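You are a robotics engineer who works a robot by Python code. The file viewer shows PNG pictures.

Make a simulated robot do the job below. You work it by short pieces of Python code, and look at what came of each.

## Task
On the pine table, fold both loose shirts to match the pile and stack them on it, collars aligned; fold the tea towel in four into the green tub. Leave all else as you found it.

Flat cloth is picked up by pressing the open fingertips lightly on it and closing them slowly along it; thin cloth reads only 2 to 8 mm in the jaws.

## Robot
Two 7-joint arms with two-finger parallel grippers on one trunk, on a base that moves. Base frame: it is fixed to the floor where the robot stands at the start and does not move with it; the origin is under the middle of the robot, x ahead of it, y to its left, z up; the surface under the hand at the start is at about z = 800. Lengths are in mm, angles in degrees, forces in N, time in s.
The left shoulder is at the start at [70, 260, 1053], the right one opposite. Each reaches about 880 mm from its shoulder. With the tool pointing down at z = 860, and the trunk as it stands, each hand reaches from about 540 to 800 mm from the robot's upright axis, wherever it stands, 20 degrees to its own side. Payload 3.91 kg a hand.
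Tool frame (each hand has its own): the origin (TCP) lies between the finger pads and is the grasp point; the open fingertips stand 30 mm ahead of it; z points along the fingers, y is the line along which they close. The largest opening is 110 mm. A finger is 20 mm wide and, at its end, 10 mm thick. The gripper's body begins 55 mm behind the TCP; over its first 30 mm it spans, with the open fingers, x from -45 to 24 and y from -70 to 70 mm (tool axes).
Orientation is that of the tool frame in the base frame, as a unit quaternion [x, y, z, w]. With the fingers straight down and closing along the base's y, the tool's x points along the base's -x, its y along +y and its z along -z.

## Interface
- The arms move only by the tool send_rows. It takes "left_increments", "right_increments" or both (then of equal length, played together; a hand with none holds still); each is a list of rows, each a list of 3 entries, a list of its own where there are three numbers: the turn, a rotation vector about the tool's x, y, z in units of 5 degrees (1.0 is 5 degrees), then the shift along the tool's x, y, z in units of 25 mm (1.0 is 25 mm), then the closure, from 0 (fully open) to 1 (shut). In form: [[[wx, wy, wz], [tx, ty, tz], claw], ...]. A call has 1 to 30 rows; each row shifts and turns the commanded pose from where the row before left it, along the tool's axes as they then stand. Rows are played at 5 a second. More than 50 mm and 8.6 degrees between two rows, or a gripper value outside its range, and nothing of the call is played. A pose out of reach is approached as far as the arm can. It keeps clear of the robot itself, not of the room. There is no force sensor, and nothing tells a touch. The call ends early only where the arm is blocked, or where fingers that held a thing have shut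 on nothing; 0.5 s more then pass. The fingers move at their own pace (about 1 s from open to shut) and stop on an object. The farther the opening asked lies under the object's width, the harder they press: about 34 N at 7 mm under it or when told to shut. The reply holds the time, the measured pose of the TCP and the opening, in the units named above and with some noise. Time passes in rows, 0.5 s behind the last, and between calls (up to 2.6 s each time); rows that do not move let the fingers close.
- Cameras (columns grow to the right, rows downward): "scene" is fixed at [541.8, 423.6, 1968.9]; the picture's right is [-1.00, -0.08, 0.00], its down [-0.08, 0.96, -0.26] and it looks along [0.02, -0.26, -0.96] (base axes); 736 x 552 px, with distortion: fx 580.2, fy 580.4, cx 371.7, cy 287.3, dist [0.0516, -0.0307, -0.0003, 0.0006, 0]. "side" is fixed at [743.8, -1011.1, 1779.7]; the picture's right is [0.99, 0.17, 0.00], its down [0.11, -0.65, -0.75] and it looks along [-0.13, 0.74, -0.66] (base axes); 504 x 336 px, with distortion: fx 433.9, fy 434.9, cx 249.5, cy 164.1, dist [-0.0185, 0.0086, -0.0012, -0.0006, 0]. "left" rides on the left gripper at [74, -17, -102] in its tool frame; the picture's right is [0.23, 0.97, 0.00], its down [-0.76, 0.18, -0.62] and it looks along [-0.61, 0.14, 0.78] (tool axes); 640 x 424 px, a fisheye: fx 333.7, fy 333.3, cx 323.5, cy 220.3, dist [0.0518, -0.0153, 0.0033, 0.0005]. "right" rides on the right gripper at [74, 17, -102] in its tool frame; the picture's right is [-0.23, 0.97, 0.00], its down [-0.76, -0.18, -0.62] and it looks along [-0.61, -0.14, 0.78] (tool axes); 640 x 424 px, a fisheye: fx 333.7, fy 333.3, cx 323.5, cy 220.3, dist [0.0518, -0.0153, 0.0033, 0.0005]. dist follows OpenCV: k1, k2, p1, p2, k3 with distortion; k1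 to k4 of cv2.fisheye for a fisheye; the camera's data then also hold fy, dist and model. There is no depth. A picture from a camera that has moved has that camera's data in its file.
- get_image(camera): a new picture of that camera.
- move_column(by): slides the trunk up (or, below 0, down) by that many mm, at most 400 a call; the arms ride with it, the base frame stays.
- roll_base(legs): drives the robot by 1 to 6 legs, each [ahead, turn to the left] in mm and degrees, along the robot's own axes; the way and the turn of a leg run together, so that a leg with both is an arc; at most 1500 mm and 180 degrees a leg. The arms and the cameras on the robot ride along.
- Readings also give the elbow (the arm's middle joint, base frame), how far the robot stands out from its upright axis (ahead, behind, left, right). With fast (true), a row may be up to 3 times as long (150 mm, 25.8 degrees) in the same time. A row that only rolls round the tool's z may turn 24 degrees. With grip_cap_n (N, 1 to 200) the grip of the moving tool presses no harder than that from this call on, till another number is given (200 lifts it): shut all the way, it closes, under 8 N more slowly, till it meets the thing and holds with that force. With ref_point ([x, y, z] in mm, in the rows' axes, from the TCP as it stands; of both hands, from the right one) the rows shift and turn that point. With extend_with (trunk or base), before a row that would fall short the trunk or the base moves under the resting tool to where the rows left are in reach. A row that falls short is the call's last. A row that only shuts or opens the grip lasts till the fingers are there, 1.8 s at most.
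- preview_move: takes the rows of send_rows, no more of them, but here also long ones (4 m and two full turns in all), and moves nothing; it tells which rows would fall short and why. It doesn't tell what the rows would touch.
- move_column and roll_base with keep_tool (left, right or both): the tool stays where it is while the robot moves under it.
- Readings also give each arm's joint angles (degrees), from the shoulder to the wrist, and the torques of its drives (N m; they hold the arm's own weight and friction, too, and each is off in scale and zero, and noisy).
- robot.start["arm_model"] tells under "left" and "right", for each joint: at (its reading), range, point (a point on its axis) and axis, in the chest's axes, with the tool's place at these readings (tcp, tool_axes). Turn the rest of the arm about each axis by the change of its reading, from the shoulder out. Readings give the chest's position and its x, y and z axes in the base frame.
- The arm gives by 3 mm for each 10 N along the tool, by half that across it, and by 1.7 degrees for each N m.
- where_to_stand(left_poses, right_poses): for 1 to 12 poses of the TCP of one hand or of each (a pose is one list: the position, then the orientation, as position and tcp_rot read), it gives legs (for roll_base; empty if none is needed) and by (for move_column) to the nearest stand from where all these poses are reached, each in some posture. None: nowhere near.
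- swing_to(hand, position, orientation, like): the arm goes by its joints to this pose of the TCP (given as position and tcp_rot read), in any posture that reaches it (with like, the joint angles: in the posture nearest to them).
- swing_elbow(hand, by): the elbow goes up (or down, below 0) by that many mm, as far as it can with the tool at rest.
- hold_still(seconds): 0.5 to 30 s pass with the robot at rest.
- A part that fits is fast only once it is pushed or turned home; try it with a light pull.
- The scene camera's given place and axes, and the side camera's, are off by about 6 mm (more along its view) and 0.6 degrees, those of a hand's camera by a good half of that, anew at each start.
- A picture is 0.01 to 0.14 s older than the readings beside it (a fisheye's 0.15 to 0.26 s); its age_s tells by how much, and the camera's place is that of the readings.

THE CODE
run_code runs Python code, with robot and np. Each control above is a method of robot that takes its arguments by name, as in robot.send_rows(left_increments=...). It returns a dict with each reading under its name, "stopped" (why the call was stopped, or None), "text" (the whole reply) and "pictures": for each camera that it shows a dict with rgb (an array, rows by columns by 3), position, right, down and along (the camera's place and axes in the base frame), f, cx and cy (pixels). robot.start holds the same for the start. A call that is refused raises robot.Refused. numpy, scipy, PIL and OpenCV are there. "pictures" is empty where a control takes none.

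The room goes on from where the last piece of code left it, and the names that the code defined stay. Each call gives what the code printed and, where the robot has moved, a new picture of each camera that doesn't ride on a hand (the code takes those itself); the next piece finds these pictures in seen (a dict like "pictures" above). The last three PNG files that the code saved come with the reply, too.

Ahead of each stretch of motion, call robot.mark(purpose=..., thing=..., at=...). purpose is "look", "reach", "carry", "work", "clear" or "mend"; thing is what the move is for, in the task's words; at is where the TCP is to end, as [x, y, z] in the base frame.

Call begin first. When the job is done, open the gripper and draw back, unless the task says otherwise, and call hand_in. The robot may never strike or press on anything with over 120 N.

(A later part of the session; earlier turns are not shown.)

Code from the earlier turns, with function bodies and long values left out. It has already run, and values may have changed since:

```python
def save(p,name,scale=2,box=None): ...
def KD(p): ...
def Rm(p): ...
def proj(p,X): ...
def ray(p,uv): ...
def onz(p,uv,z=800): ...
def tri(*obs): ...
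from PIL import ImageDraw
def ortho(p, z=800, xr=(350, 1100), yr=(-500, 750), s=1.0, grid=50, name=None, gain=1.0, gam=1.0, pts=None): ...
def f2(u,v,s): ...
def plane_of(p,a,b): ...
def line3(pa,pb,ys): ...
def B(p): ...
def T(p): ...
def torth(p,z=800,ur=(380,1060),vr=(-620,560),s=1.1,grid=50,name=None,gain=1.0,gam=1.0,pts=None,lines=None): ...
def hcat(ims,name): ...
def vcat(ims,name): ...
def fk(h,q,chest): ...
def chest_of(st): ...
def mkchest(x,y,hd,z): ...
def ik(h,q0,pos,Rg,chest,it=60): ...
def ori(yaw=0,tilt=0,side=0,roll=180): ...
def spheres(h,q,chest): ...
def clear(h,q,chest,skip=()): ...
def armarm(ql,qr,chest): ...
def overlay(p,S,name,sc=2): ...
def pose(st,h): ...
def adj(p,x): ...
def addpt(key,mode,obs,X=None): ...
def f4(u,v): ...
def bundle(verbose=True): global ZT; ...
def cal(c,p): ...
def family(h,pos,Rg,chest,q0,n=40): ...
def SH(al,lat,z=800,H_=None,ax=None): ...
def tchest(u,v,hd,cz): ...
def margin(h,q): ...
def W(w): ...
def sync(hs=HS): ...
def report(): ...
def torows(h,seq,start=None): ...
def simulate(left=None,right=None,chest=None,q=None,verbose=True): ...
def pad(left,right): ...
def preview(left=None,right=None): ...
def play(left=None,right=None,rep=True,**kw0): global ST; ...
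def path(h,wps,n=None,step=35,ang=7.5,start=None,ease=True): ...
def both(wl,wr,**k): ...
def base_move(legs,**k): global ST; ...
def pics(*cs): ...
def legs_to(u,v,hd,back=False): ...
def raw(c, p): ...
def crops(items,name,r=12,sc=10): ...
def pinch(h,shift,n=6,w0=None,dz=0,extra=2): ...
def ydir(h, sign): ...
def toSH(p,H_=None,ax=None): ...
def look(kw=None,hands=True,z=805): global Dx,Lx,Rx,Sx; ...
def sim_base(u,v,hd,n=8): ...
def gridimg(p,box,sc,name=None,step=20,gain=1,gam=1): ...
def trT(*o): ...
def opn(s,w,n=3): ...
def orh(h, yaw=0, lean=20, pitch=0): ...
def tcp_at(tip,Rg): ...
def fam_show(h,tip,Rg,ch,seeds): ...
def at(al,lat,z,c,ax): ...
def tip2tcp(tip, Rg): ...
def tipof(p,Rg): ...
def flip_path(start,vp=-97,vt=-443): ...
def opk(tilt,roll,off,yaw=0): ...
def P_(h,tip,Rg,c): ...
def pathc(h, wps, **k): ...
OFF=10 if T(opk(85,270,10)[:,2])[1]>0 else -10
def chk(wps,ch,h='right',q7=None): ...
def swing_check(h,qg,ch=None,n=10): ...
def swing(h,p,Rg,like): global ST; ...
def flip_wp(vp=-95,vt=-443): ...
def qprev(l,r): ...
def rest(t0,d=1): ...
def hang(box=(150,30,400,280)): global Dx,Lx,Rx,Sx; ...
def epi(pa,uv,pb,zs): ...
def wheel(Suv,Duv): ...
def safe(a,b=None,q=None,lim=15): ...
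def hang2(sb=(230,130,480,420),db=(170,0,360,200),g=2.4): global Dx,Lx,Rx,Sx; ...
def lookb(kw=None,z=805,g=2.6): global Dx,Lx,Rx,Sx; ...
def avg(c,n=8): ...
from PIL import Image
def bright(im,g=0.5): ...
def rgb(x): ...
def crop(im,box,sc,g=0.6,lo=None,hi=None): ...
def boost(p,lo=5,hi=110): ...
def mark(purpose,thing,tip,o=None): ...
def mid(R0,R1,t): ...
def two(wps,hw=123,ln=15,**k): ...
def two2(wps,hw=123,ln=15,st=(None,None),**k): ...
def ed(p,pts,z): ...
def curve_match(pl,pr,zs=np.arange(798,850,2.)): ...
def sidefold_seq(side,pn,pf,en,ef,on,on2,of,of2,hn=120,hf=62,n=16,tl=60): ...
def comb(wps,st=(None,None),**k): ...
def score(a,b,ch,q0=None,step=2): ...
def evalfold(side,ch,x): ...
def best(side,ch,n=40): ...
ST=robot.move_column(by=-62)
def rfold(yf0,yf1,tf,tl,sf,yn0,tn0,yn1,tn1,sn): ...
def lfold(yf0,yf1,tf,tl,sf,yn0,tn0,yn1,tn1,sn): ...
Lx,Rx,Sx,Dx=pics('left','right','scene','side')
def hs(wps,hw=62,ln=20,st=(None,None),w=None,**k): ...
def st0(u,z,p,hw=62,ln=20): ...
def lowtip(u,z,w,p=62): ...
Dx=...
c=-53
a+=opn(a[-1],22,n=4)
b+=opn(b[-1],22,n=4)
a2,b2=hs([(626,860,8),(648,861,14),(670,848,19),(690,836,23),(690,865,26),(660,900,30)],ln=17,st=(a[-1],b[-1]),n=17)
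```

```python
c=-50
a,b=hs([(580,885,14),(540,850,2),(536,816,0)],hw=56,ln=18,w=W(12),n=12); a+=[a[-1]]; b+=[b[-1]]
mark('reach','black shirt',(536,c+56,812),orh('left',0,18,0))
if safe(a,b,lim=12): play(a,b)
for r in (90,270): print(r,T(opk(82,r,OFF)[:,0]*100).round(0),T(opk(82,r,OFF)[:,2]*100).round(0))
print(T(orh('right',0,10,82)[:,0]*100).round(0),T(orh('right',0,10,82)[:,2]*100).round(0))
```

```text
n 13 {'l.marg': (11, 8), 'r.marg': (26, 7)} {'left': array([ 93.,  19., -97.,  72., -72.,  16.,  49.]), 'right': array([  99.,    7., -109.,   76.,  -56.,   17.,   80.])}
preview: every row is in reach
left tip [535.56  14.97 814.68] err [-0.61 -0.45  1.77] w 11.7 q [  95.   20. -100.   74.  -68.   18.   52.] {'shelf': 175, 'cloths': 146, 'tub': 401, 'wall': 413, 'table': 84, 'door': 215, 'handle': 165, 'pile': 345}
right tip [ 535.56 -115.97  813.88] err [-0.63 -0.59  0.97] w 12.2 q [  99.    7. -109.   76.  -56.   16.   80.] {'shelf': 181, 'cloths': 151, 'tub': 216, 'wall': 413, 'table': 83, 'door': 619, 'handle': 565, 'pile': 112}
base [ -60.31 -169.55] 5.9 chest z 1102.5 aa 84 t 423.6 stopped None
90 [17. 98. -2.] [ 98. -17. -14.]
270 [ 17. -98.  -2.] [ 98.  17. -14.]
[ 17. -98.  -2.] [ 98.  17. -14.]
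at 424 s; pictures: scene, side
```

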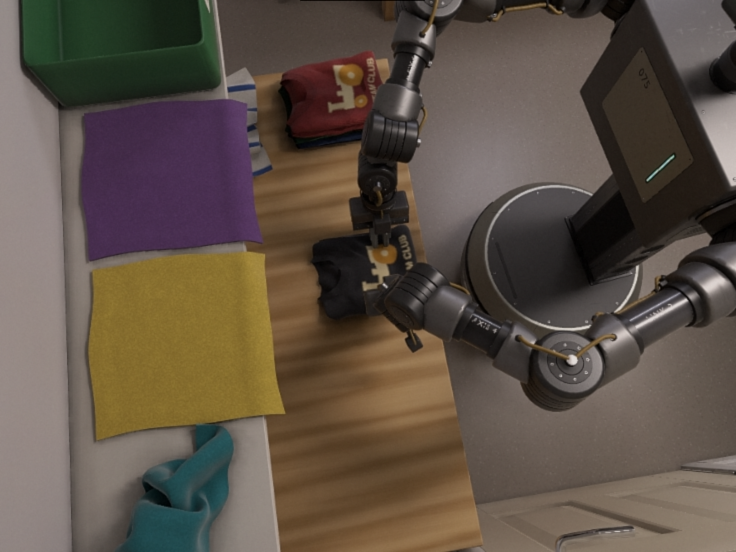

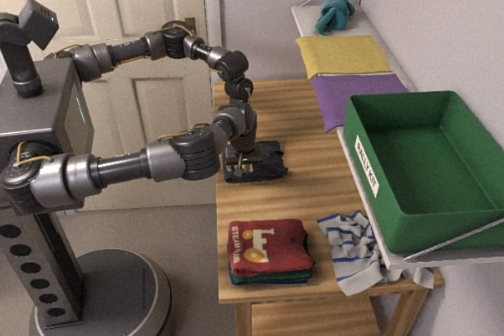

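```python
a,b=hs([(536,813,0)],hw=56,ln=18,n=2)
c=-72
a2,b2=hs([(468,813,0)],hw=56,ln=18,n=8,st=(a[-1],b[-1])); a2+=[a2[-1]]; b2+=[b2[-1]]
a3=pathc('left',[((468,c+56,850),orh('left',0,18,0),None),((490,70,900),orh('left',0,22,15),W(30))],n=7,start=a2[-1])
b3=pathc('right',[((468,c-56,850),orh('right',0,18,0),None),((480,-125,890),orh('right',0,14,25),W(50))],n=7,start=b2[-1])
mark('carry','black shirt',(468,c-56,813),orh('right',0,18,0))
if safe(a+a2+a3,b+b2+b3,lim=12):
    play(a+a2+a3,b+b2+b3)
    A={c_:avg(c_,4) for c_ in ['scene','side']}
    hcat([torth(boost(A['scene'],5,120),z=815,ur=(360,680),vr=(-220,80),s=2.4,grid=20),torth(boost(A['side'],10,170),z=812,ur=(360,680),vr=(-220,80),s=2.4,grid=20)],'a.png')
def ok_(p,ln=10,yaw=0): return orh('right',yaw,ln,p)
def carry_wp(v0=-72,vt=-443,dz=28):
    return [((440,v0,865),ok_(62),1),((445,v0-10,955),ok_(48),1),((450,v0-40,1040),ok_(40),1),((520,-300,1085),ok_(44),1),((620,vt,1082),ok_(48),1),((665,vt,1045+dz),ok_(49),1),((682,vt,1012+dz),ok_(52),1),((648,vt,965+dz),ok_(56),1),((592,vt,912+dz),ok_(62),1),((524,vt,860+dz),ok_(70),1),((521,vt,858+dz),ok_(80),1),((440,vt,870+dz),ok_(80),1)]
for bu,bv,hd in((-190,-183,5.9),(-190,-176,0),(-170,-165,-8)):
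  for cz in(1103,1200,1300):
    ch=tchest(bu,bv,hd,cz); s0=[B((436,-72,806))-30*ok_(70)[:,2],ok_(70),1]
    s=pathc('right',carry_wp(),start=s0,step=30); print(bu,hd,cz,end=' ')
    simulate(None,s,chest=ch,q={'left':np.array(ST['left_joint angles']),'right':np.array([93,1,-122,100,-49,-65,88.])})
```

```text
n 18 {'l.marg': (13, 12), 'r.marg': (19, 17)} {'left': array([ 99.,  41., -92., 104., -66.,   7.,  57.]), 'right': array([ 110.,    9., -106.,  112.,  -65.,  -14.,  105.])}
preview: every row is in reach
left tip [489.52  79.64 897.05] err [-1.56  0.36  0.63] w 30.7 q [ 99.  42. -91. 105. -66.   7.  57.] {'shelf': 229, 'cloths': 200, 'tub': 468, 'wall': 488, 'table': 151, 'door': 91, 'handle': 69, 'pile': 424}
right tip [ 480.05 -134.69  888.21] err [-0.95 -0.09  0.42] w 50.2 q [ 111.    9. -107.  112.  -64.  -14.  105.] {'shelf': 258, 'cloths': 229, 'tub': 286, 'wall': 517, 'table': 135, 'door': 631, 'handle': 567, 'pile': 145}
base [ -60.31 -169.55] 5.9 chest z 1102.1 aa 169 t 428.3 stopped None
-190 5.9 1103 n 43 {'r.table': (30, 38), 'r.pile': (1, 38), 'r.marg': (2, 2)} {'left': array([ 99.,  42., -91., 105., -66.,   7.,  57.]), 'right': array([  64.,   63., -106.,  127.,   52.,  -50.,  -38.])}
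-190 5.9 1200 n 43 {'r.table': (30, 38), 'r.pile': (1, 38), 'r.marg': (4, 11)} {'left': array([ 99.,  42., -91., 105., -66.,   7.,  57.]), 'right': array([  54.,   56., -109.,  115.,   62.,  -40.,  -39.])}
-190 5.9 1300 n 43 {'r.table': (30, 38), 'r.pile': (1, 38), 'r.marg': (3, 0)} {'left': array([ 99.,  42., -91., 105., -66.,   7.,  57.]), 'right': array([  55.,   45., -128.,   95.,   73.,  -38.,  -27.])}
-190 0 1103 n 43 {'r.table': (30, 38), 'r.pile': (1, 38), 'r.marg': (2, 11), 'aa': (45, 5)} {'left': array([ 99.,  42., -91., 105., -66.,   7.,  57.]), 'right': array([  66.,   57., -102.,  122.,   40.,  -50.,  -30.])}
-190 0 1200 n 43 {'r.table': (30, 38), 'r.pile': (1, 38), 'r.marg': (6, 0), 'aa': (55, 5)} {'left': array([ 99.,  42., -91., 105., -66.,   7.,  57.]), 'right': array([  63.,   49., -117.,  110.,   57.,  -41.,  -32.])}
-190 0 1300 n 43 {'r.table': (30, 38), 'r.pile': (1, 38), 'r.marg': (3, 0)} {'left': array([ 99.,  42., -91., 105., -66.,   7.,  57.]), 'right': array([  53.,   42., -118.,   92.,   61.,  -34.,  -26.])}
-170 -8 1103 n 43 {'r.table': (30, 38), 'r.pile': (1, 38), 'r.marg': (3, 0), 'aa': (-16, 4)} {'left': array([ 99.,  42., -91., 105., -66.,   7.,  57.]), 'right': array([  68.,   49., -101.,  119.,   33.,  -48.,  -26.])}
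-170 -8 1200 n 43 {'r.table': (30, 38), 'r.pile': (1, 38), 'r.marg': (2, 0), 'aa': (-7, 6)} {'left': array([ 99.,  42., -91., 105., -66.,   7.,  57.]), 'right': array([ 53.,  45., -98., 108.,  42., -37., -34.])}
-170 -8 1300 n 43 {'r.table': (30, 38), 'r.pile': (1, 38), 'r.marg': (2, 12), 'aa': (3, 9)} {'left': array([ 99.,  42., -91., 105., -66.,   7.,  57.]), 'right': array([  8.,  19., -24.,  94.,   1., -14., -67.])}
at 428 s; pictures: scene, side, a.png
```

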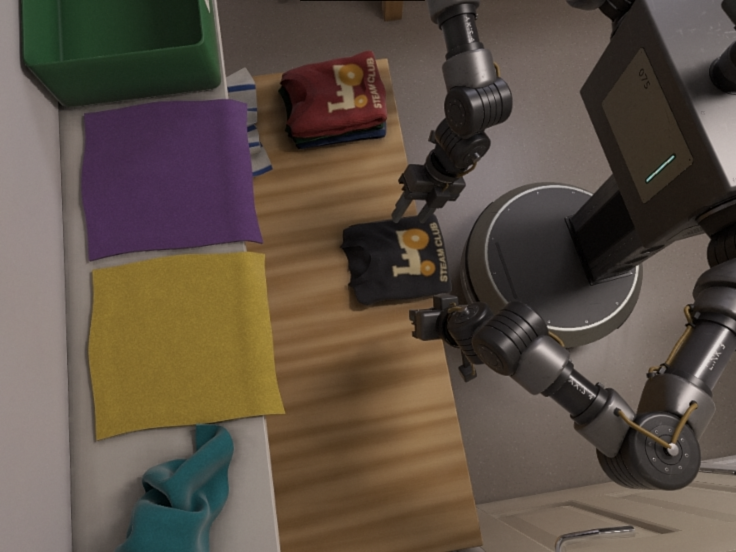

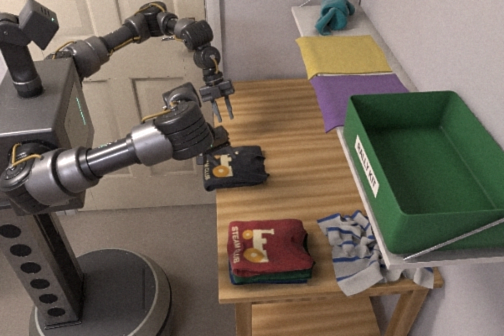

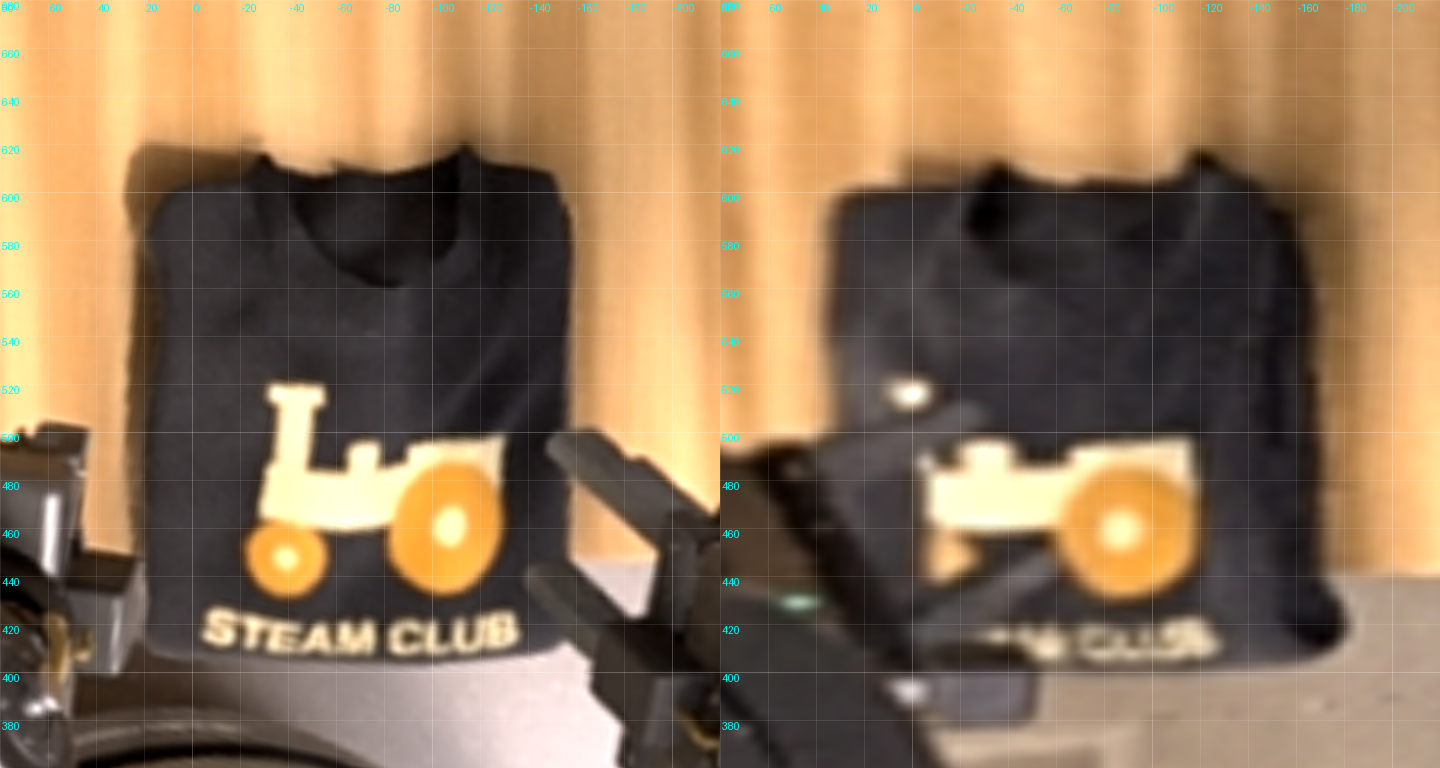

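```python
mark('reach','black shirt',(385,-70,790),ok_(68))
base_move([[-132.,0.]])
lt=lowtip(362,748,100,68)
b=pathc('right',[((355,-105,850),ok_(50,12),W(90)),((lt[0],-77,lt[1]),ok_(68),W(100))],n=10)
if safe(None,b,lim=12):
    play(None,b)
    A={c_:avg(c_,4) for c_ in ['scene','side','right']}
    hcat([gridimg(A['right'],(120,0,520,300),2.8,gam=0.6),gridimg(A['side'],(170,130,290,220),8,step=10,gam=0.6)],'a.png')
```

```text
left tip [361.81  65.67 895.83] err [0. 0. 0.] w 30.7 q [ 99.  42. -91. 105. -66.   7.  57.] {'shelf': 352, 'cloths': 322, 'tub': 533, 'wall': 615, 'table': 182, 'door': 105, 'handle': 106, 'pile': 426}
right tip [ 352.21 -148.58  886.97] err [0. 0. 0.] w 50.2 q [ 111.    9. -107.  112.  -64.  -14.  105.] {'shelf': 381, 'cloths': 351, 'tub': 414, 'wall': 644, 'table': 186, 'door': 645, 'handle': 581, 'pile': 212}
base [-187.05 -182.67] 5.7 chest z 1102.0 aa 169 t 429.7 stopped None
n 10 {'r.marg': (3, 6)} {'right': array([  94.,  -20., -131.,   98.,  -79.,  -61.,  131.])}
preview: right hand would fall short: row 9, 10 (row 9: joint 2, 5 at its end (1 is at the shoulder); short by 14.0 mm and 3.0 degrees; another posture of the arm reaches the last pose; with extend_with the robot looks for a place from which the rows are in reach)
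at 430 s; pictures: scene, side
```

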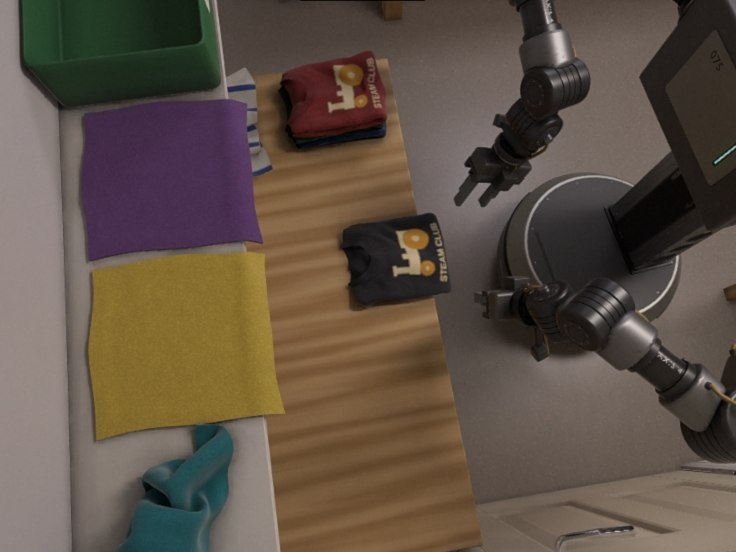

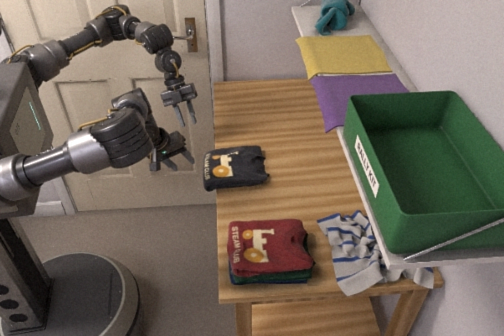

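```python
LN=20
def ok_(p,ln=None,yaw=0): return orh('right',yaw,LN if ln is None else ln,p)
def approach(P=62):
    l0=lowtip(366,745,100,P); l1=lowtip(435,745,100,P)
    return [((355,-110,850),ok_(48),W(90)),((l0[0],-73,l0[1]),ok_(P),W(100)),((l1[0],-70,l1[1]),ok_(P),W(100)),((440,-70,808),ok_(P),1)]
for LN in(16,22,28):
    s=pathc('right',approach()+carry_wp(-70),step=75,ang=8.3)
    idx=np.unique(np.linspace(0,len(s)-1,30).round().astype(int)); s2=[s[i] for i in idx]
    print(LN,len(s)); simulate(None,s); 
    r=robot.preview_move(right_increments=torows('right',s2)); print(r['text'] if isinstance(r,dict) else r)
```

```text
16 45
n 45 {'r.table': (28, 41), 'r.pile': (1, 40), 'r.marg': (8, 10)} {'left': array([ 99.,  42., -91., 105., -66.,   7.,  57.]), 'right': array([  84.,   64., -130.,  126.,   52.,  -43.,  -26.])}
every row is in reach
22 45
n 45 {'r.table': (27, 41), 'r.pile': (1, 40), 'r.marg': (6, 12)} {'left': array([ 99.,  42., -91., 105., -66.,   7.,  57.]), 'right': array([  88.,   66., -133.,  124.,   44.,  -34.,  -19.])}
every row is in reach
28 45
n 45 {'r.table': (25, 41), 'r.pile': (1, 40), 'r.marg': (10, 12)} {'left': array([ 99.,  42., -91., 105., -66.,   7.,  57.]), 'right': array([  78.,   72., -116.,  121.,   31.,  -23.,  -15.])}
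every row is in reach
at 430 s; pictures: scene, side
```

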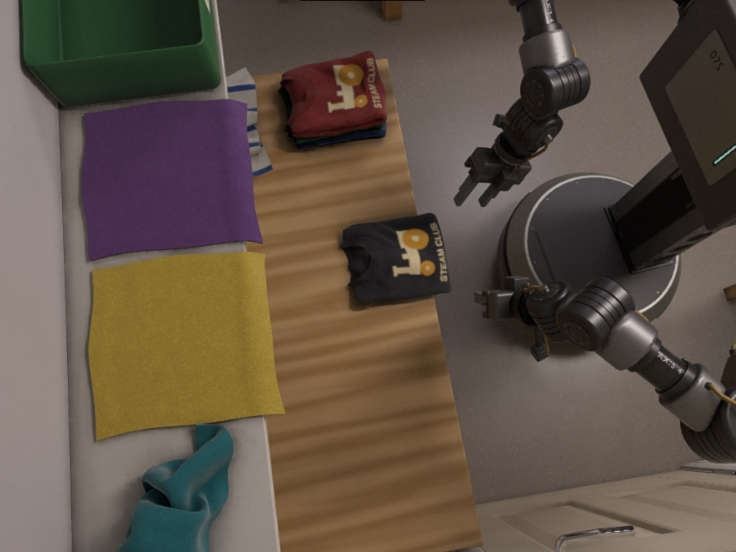

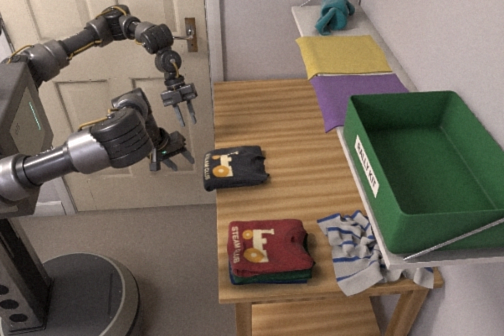

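```python
LN=17
def LT(u,z,w,P,v=-70): 
    l=lowtip(u,z,w,P); return ((l[0],v,l[1]),ok_(P),W(w))
b=pathc('right',[((355,-110,850),ok_(48),W(90)),LT(372,752,108,63,-76)],n=10)
b2=pathc('right',[LT(434,752,108,65)],n=5,start=b[-1])
b3=pathc('right',[LT(434,780,92,69),LT(434.5,797,60,72),LT(435,800,30,72),LT(435,801,12,72)],n=11,start=b2[-1]); b3+=[(b3[-1][0],b3[-1][1],1.0)]*2
if safe(None,b+b2+b3,lim=12):
    play(None,b)
    A={c_:avg(c_,4) for c_ in ['scene','side','right']}
    hcat([gridimg(A['right'],(120,0,520,300),2.8,gam=0.6),gridimg(A['side'],(170,130,290,220),8,step=10,gam=0.6)],'a.png')
```

```text
n 28 {'r.marg': (9, 9)} {'right': array([  95.,  -14., -134.,   94.,  -60.,  -70.,  111.])}
preview: every row is in reach
left tip [359.73  65.42 897.55] err [-2.13 -0.29  1.7 ] w 30.7 q [ 99.  42. -91. 105. -67.   7.  57.] {'shelf': 353, 'cloths': 324, 'tub': 534, 'wall': 617, 'table': 185, 'door': 106, 'handle': 108, 'pile': 426}
right tip [397.47 -85.93 800.62] err [-1.69 -0.39  1.76] w 108.2 q [  95.  -12. -126.  101.  -70.  -66.  118.] {'shelf': 418, 'cloths': 388, 'tub': 423, 'wall': 651, 'table': 109, 'door': 587, 'handle': 525, 'pile': 218}
base [-187.24 -182.63] 5.7 chest z 1099.3 aa 122 t 432.2 stopped None
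at 432 s; pictures: scene, side
```

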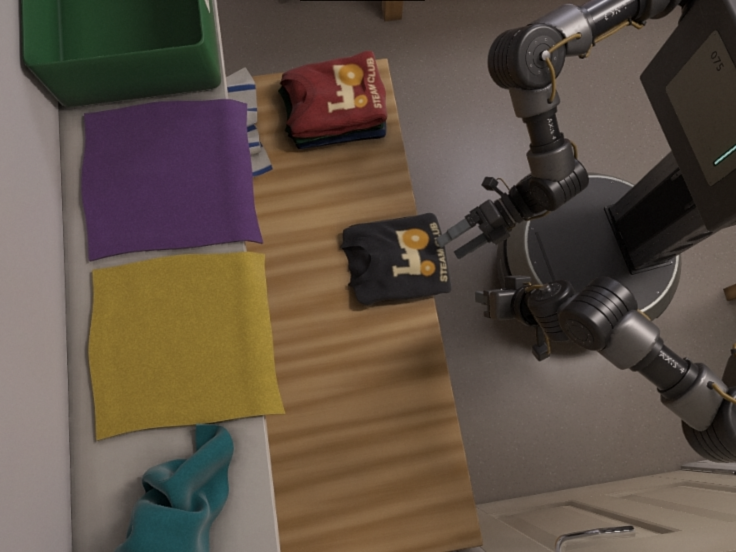

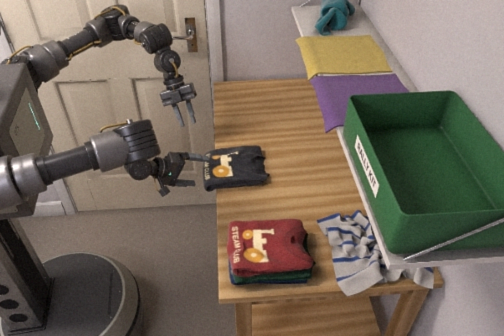

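```python
im=Image.fromarray(bright(A['right']['rgb'],0.6)).resize((1600,1060),Image.LANCZOS); d=ImageDraw.Draw(im)
for name,P in [('edge',(443,-70,800)),('770',(406,-70,770)),('755',(406,-70,755)),('840',(470,-70,840)),('R770',(406,-155,770))]:
    x=np.array(proj(A['right'],B(P))).ravel()[:2]*2.5; d.ellipse([x[0]-5,x[1]-5,x[0]+5,x[1]+5],outline=(255,0,0),width=2); d.text((x[0]+6,x[1]),name,fill=(255,255,0))
im.save('r.png')
```

```text
at 432 s; pictures: r.png
```

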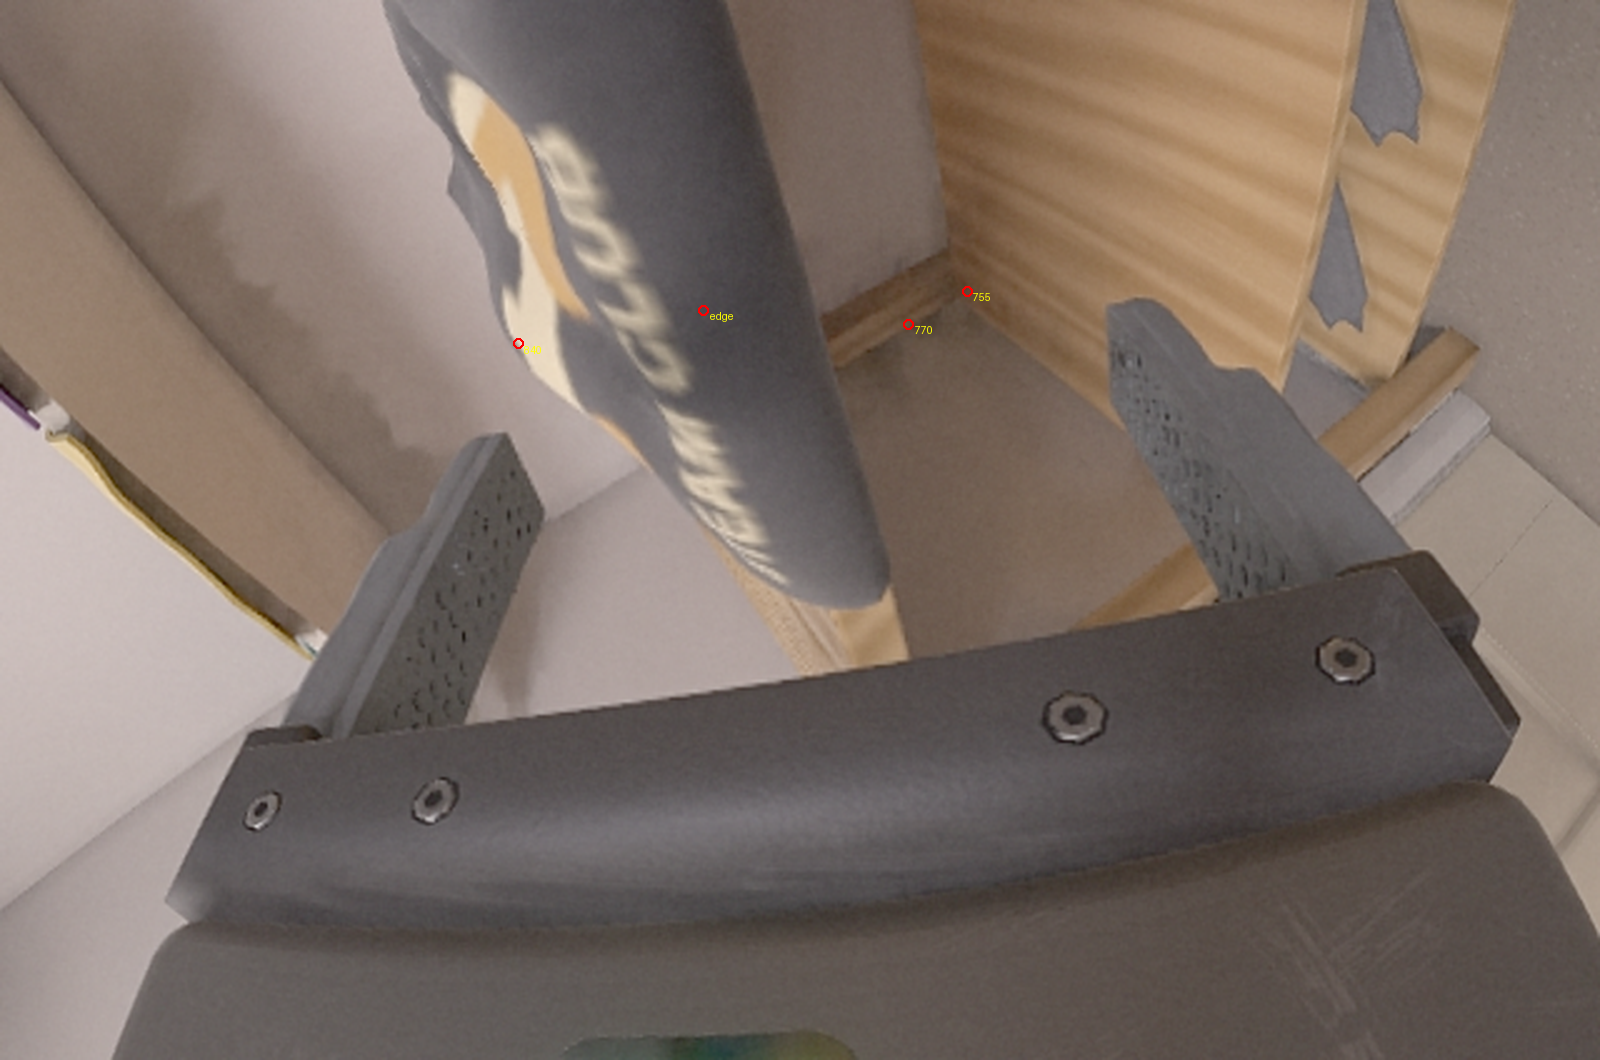

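```python
b2=pathc('right',[LT(434,764,104,66)],n=5)
b3=pathc('right',[LT(434,784,88,70),LT(434.5,797,58,72),LT(435,800,30,72),LT(435,801,14,72)],n=10,start=b2[-1]); b3+=[(b3[-1][0],b3[-1][1],1.0)]*3
mark('reach','black shirt',(437,-70,808),ok_(72))
if safe(None,b2+b3,lim=12):
    play(None,b2+b3)
    s=pathc('right',[((442,-70,865),ok_(64),1),((455,-80,955),ok_(50),1),((470,-110,1045),ok_(42),1),((530,-300,1090),ok_(44),1),((600,-441,1090),ok_(48),1)],step=28)
    mark('carry','black shirt',(600,-441,1090),ok_(48))
    if ST['right_gripper_width']>4 and safe(None,s,lim=12):
        play(None,s)
        hang()
```

```text
n 18 {'r.marg': (10, 13)} {'right': array([  94.,  -13., -132.,   94.,  -58.,  -71.,  107.])}
preview: every row is in reach
left tip [359.65  65.54 897.45] err [-2.21 -0.17  1.6 ] w 30.7 q [ 99.  42. -91. 105. -66.   7.  57.] {'shelf': 354, 'cloths': 324, 'tub': 534, 'wall': 618, 'table': 184, 'door': 105, 'handle': 108, 'pile': 426}
right tip [438.58 -78.57 808.77] err [-1.11 -0.06  1.78] w 4.4 q [  90.   -7. -126.   95.  -51.  -76.   91.] {'shelf': 408, 'cloths': 378, 'tub': 413, 'wall': 612, 'table': 75, 'door': 580, 'handle': 523, 'pile': 197}
base [-187.24 -182.63] 5.7 chest z 1102.4 aa 114 t 436.8 stopped None
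n 27 {'r.marg': (13, 11)} {'right': array([113.,  45., -95.,  77., -57.,  -2.,  34.])}
preview: every row is in reach
left tip [359.7   65.32 897.45] err [-2.16 -0.39  1.6 ] w 30.7 q [ 99.  42. -91. 105. -66.   7.  57.] {'shelf': 353, 'cloths': 323, 'tub': 534, 'wall': 617, 'table': 185, 'door': 106, 'handle': 108, 'pile': 426}
right tip [ 600.22 -452.4  1090.31] err [-2.01 -1.85  2.2 ] w 4.2 q [113.  45. -94.  78. -58.  -2.  34.] {'shelf': 169, 'cloths': 195, 'tub': 172, 'wall': 442, 'table': 289, 'door': 901, 'handle': 894, 'pile': 211}
base [-187.24 -182.63] 5.7 chest z 1102.6 aa 400 t 442.8 stopped None
at 443 s; pictures: scene, side, a.png, b.png
```

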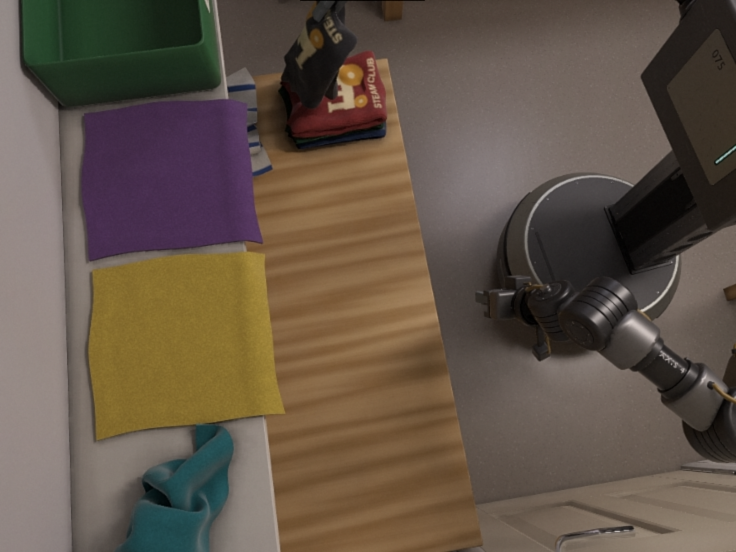

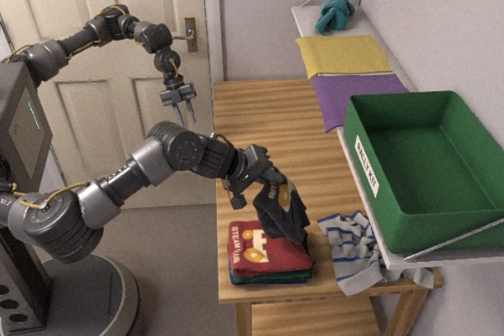

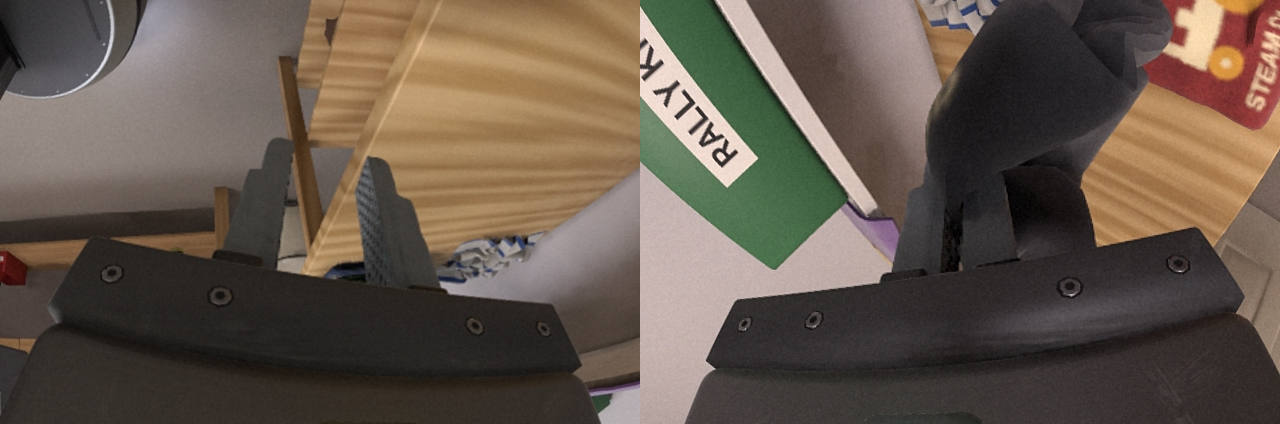

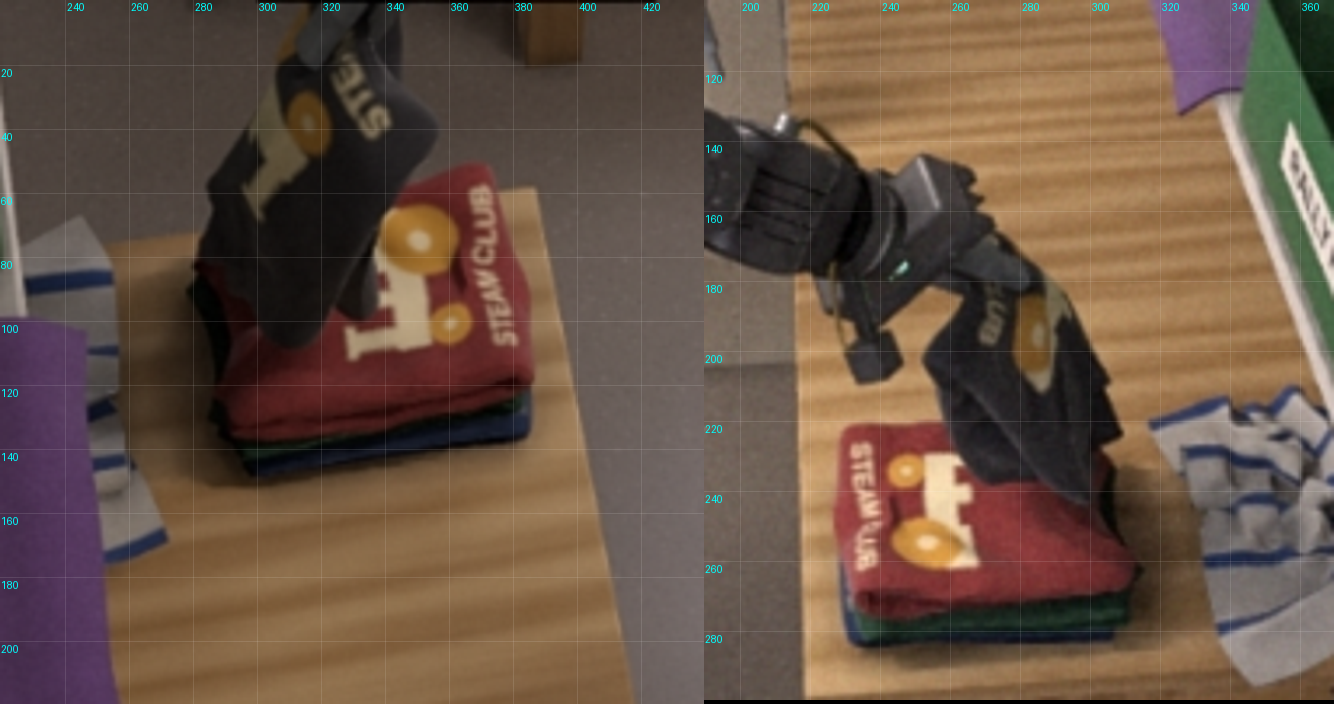

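```python
A={c_:avg(c_,6) for c_ in ['scene','side','right']}
hcat([gridimg(A['scene'],(265,0,395,150),6.5,step=10,gam=0.55),gridimg(A['side'],(220,165,320,290),7.8,step=10,gam=0.55)],'a.png')
gridimg(A['right'],(260,0,640,260),3.5,'b.png',step=20,gam=0.55)
print('wheel big',trT((A['scene'],(350.5,74.6)),(A['side'],(253.3,254.4))),'small',trT((A['scene'],(360.2,100)),(A['side'],(247.2,233.8))))
```

```text
wheel big (array([ 536.8, -477.4,  867.8]), [1.7, 1.7]) small (array([ 526.1, -411.4,  871.2]), [1.8, 1.8])
at 444 s; pictures: a.png, b.png
```

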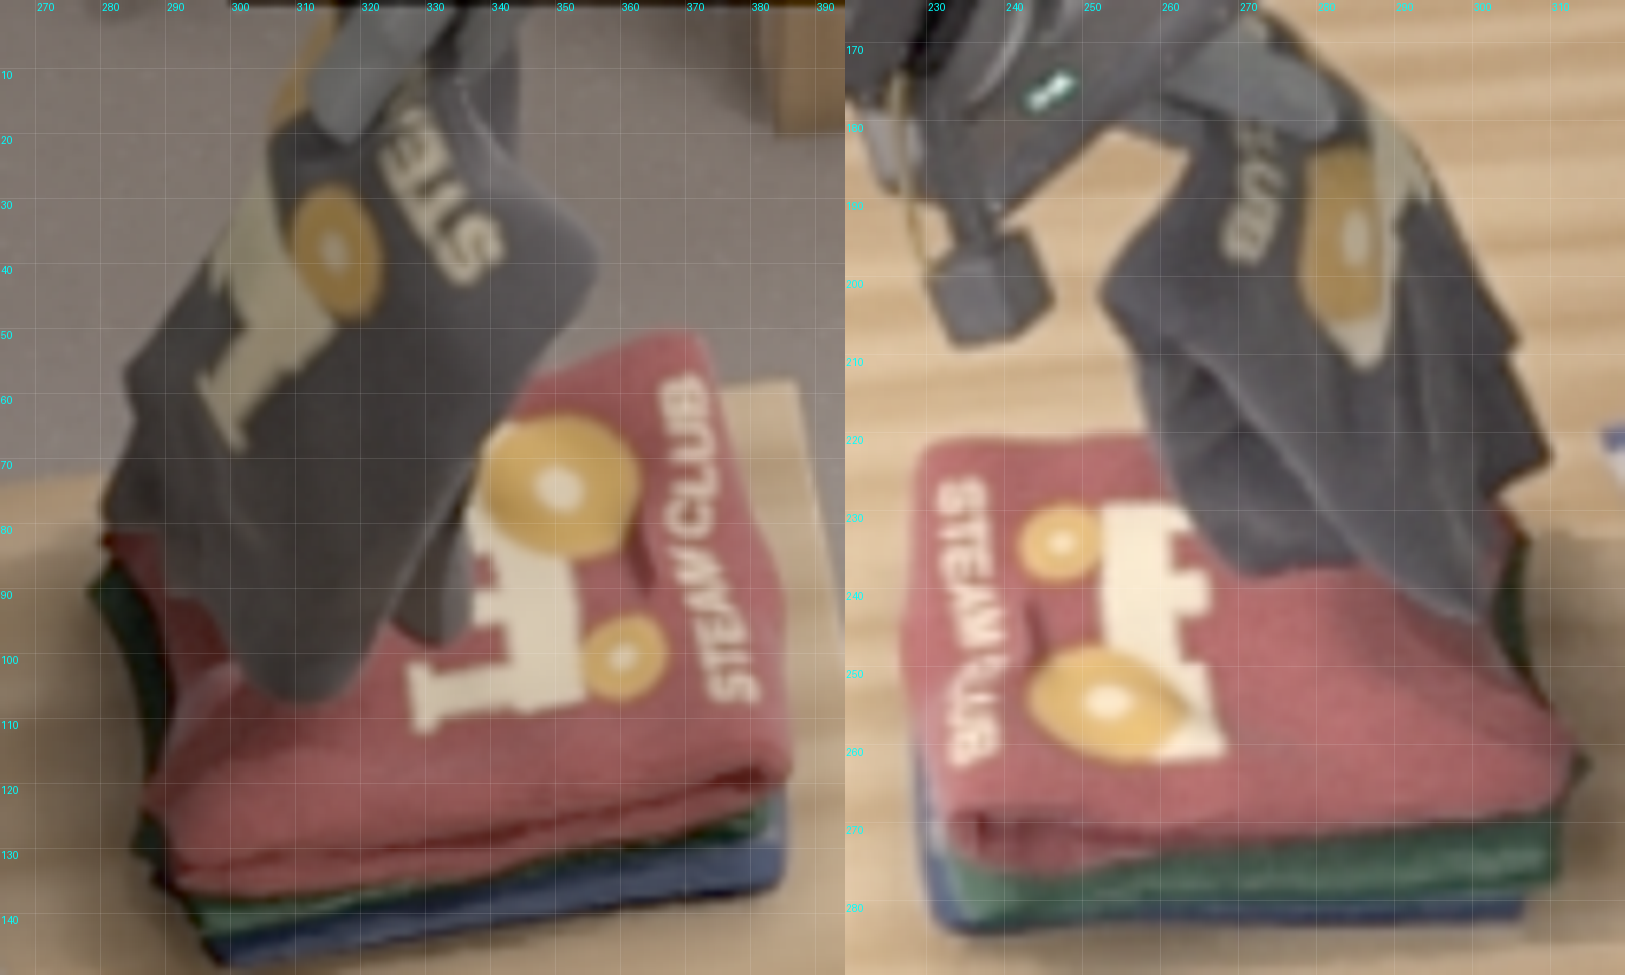

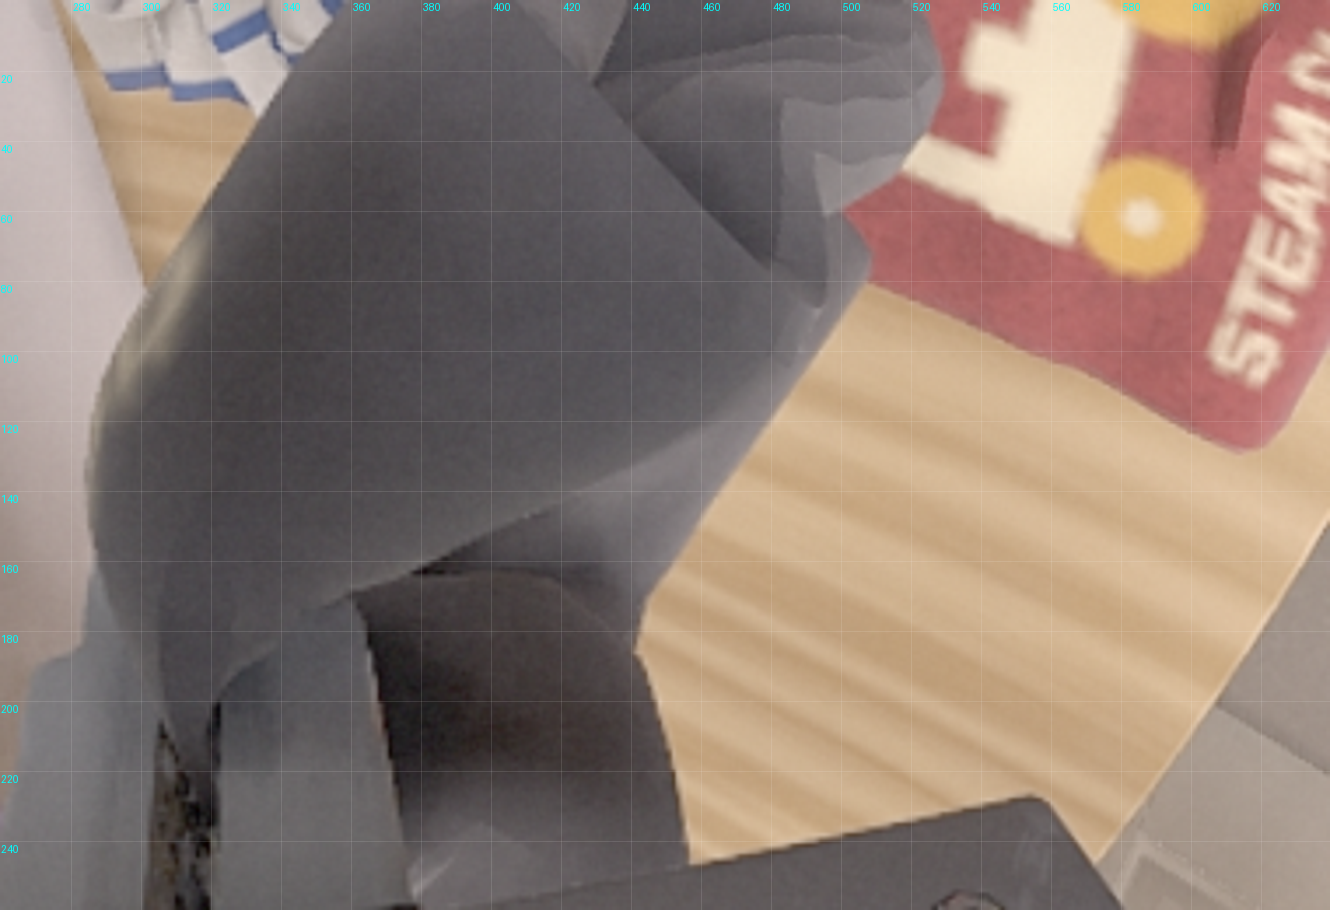

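```python
S_,D_,R_=A['scene'],A['side'],A['right']
print('R fold corner',trT((D_,(252,202)),(R_,(492,92))))
print('R hem corner',trT((D_,(270,238)),(R_,(526,22))))
print('L hem corner',trT((S_,(332,99)),(R_,(507,76))))
print('L fold corner',trT((S_,(356,40)),(R_,(384,252))))
print('collar R',trT((S_,(284,57)),(D_,(310,223))), 'collar L',trT((S_,(280,78)),(D_,(306,208))), trT((S_,(290,91)),(D_,(306,208))), trT((S_,(280,78)),(D_,(310,223))))
for z in (890,905,920,935): print(z,'Lsh',T(onz(S_,(312,108),z)[0]).round(0),'Rsh',T(onz(D_,(301,244),z)[0]).round(0))
for p in (30,22):
    s=pathc('right',[((680,-441,1095),ok_(p),1)],step=28); simulate(None,s); preview(None,s)
```

```text
R fold corner (array([ 529.3, -503.2, 1087.8]), [1.4, 1.4])
R hem corner (array([ 583.6, -426.3,  865.7]), [0.5, 0.5])
L hem corner (array([ 584. , -396.7,  910.4]), [4.5, 4.5])
L fold corner (array([ 550.1, -395.3, 1091.4]), [14.6, 14.6])
collar R (array([ 672.6, -468.9,  966.8]), [2.4, 2.4]) collar L (array([ 678.7, -420.7,  968.8]), [5.1, 5.1]) (array([ 673.5, -403.8,  950.3]), [4.4, 4.4]) (array([ 684. , -443.7,  937.1]), [1.6, 1.6])
890 Lsh [ 632. -397.  890.] Rsh [ 658. -471.  890.]
905 Lsh [ 632. -388.  905.] Rsh [ 655. -483.  905.]
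920 Lsh [ 632. -378.  920.] Rsh [ 652. -495.  920.]
935 Lsh [ 631. -369.  935.] Rsh [ 649. -506.  935.]
n 4 {'r.marg': (2, 3), 'r.ok': (-23, 3)} {'left': array([ 99.,  42., -91., 105., -66.,   7.,  57.]), 'right': array([ 110.,   10., -145.,    8.,  -41.,   66.,   41.])}
preview: right hand would fall short: row 4 (row 4: joint 3 at its end (1 is at the shoulder); short by 11.0 mm and 2.0 degrees; another posture of the arm reaches the last pose; with extend_with the robot looks for a place from which the rows are in reach)
n 5 {'r.marg': (3, 3), 'r.ok': (-48, 4)} {'left': array([ 99.,  42., -91., 105., -66.,   7.,  57.]), 'right': array([ 114.,   13., -144.,   19.,  -39.,   63.,   47.])}
preview: right hand would fall short: row 4, 5 (row 4: joint 3 at its end (1 is at the shoulder); short by 12.0 mm and 3.0 degrees; no clear posture reaches the last pose from here; it does with the base 100.0 mm ahead and 0.0 to the left; it does with the tool turned by [10.0, -27.0, -8.0] degrees about the base axes; with extend_with the robot looks for a place from which the rows are in reach)
at 444 s; pictures: scene, side
```

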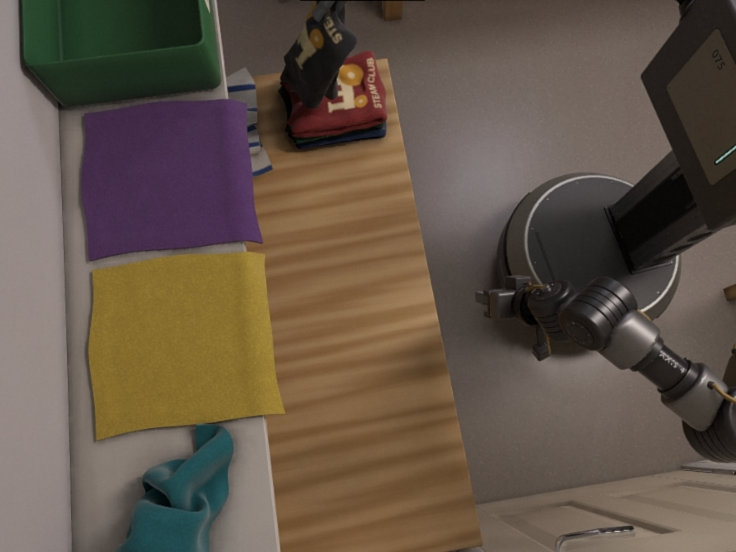

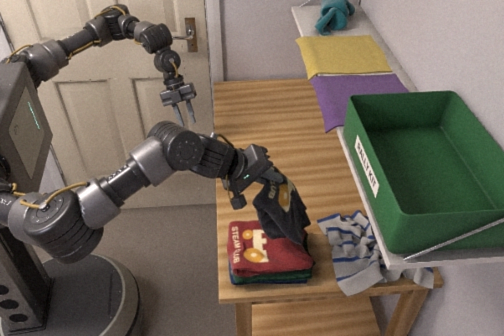

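```python
Y=1.8
wp=[((672,-440,1075),ok_(44,yaw=Y),1),((696,-440,1040),ok_(45,yaw=Y),1),((668,-441,1003),ok_(50,yaw=Y),1),((612,-443,952),ok_(58,yaw=Y),1),((560,-445,912),ok_(66,yaw=Y),1),((526,-446,893),ok_(72,yaw=Y),1)]
s=pathc('right',wp,step=18)
mark('carry','black shirt',(526,-446,893),ok_(72))
if safe(None,s,lim=0):
    play(None,s); hang()
    hcat([torth(boost(Sx,5,130),890,(440,760),(-580,-330),2.6,grid=20),torth(boost(Dx,10,170),890,(440,760),(-580,-330),2.6,grid=20)],'c.png')
```

```text
n 24 {'r.table': (47, 23), 'r.pile': (3, 20), 'r.marg': (27, 0)} {'right': array([ 76.,  63., -98., 109.,   5., -33.,   1.])}
preview: every row is in reach
left tip [359.68  65.22 897.45] err [-2.18 -0.49  1.6 ] w 30.7 q [ 99.  42. -91. 105. -66.   7.  57.] {'shelf': 354, 'cloths': 324, 'tub': 534, 'wall': 617, 'table': 184, 'door': 106, 'handle': 108, 'pile': 426}
right tip [ 527.28 -455.22  894.19] err [-1.47 -0.9   1.83] w 4.2 q [  78.   64. -100.  110.    6.  -33.    1.] {'shelf': 304, 'cloths': 313, 'tub': 318, 'wall': 523, 'table': 49, 'door': 901, 'handle': 894, 'pile': 15}
base [-187.24 -182.63] 5.7 chest z 1102.4 aa 400 t 449.2 stopped None
at 449 s; pictures: scene, side, a.png, b.png, c.png
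```

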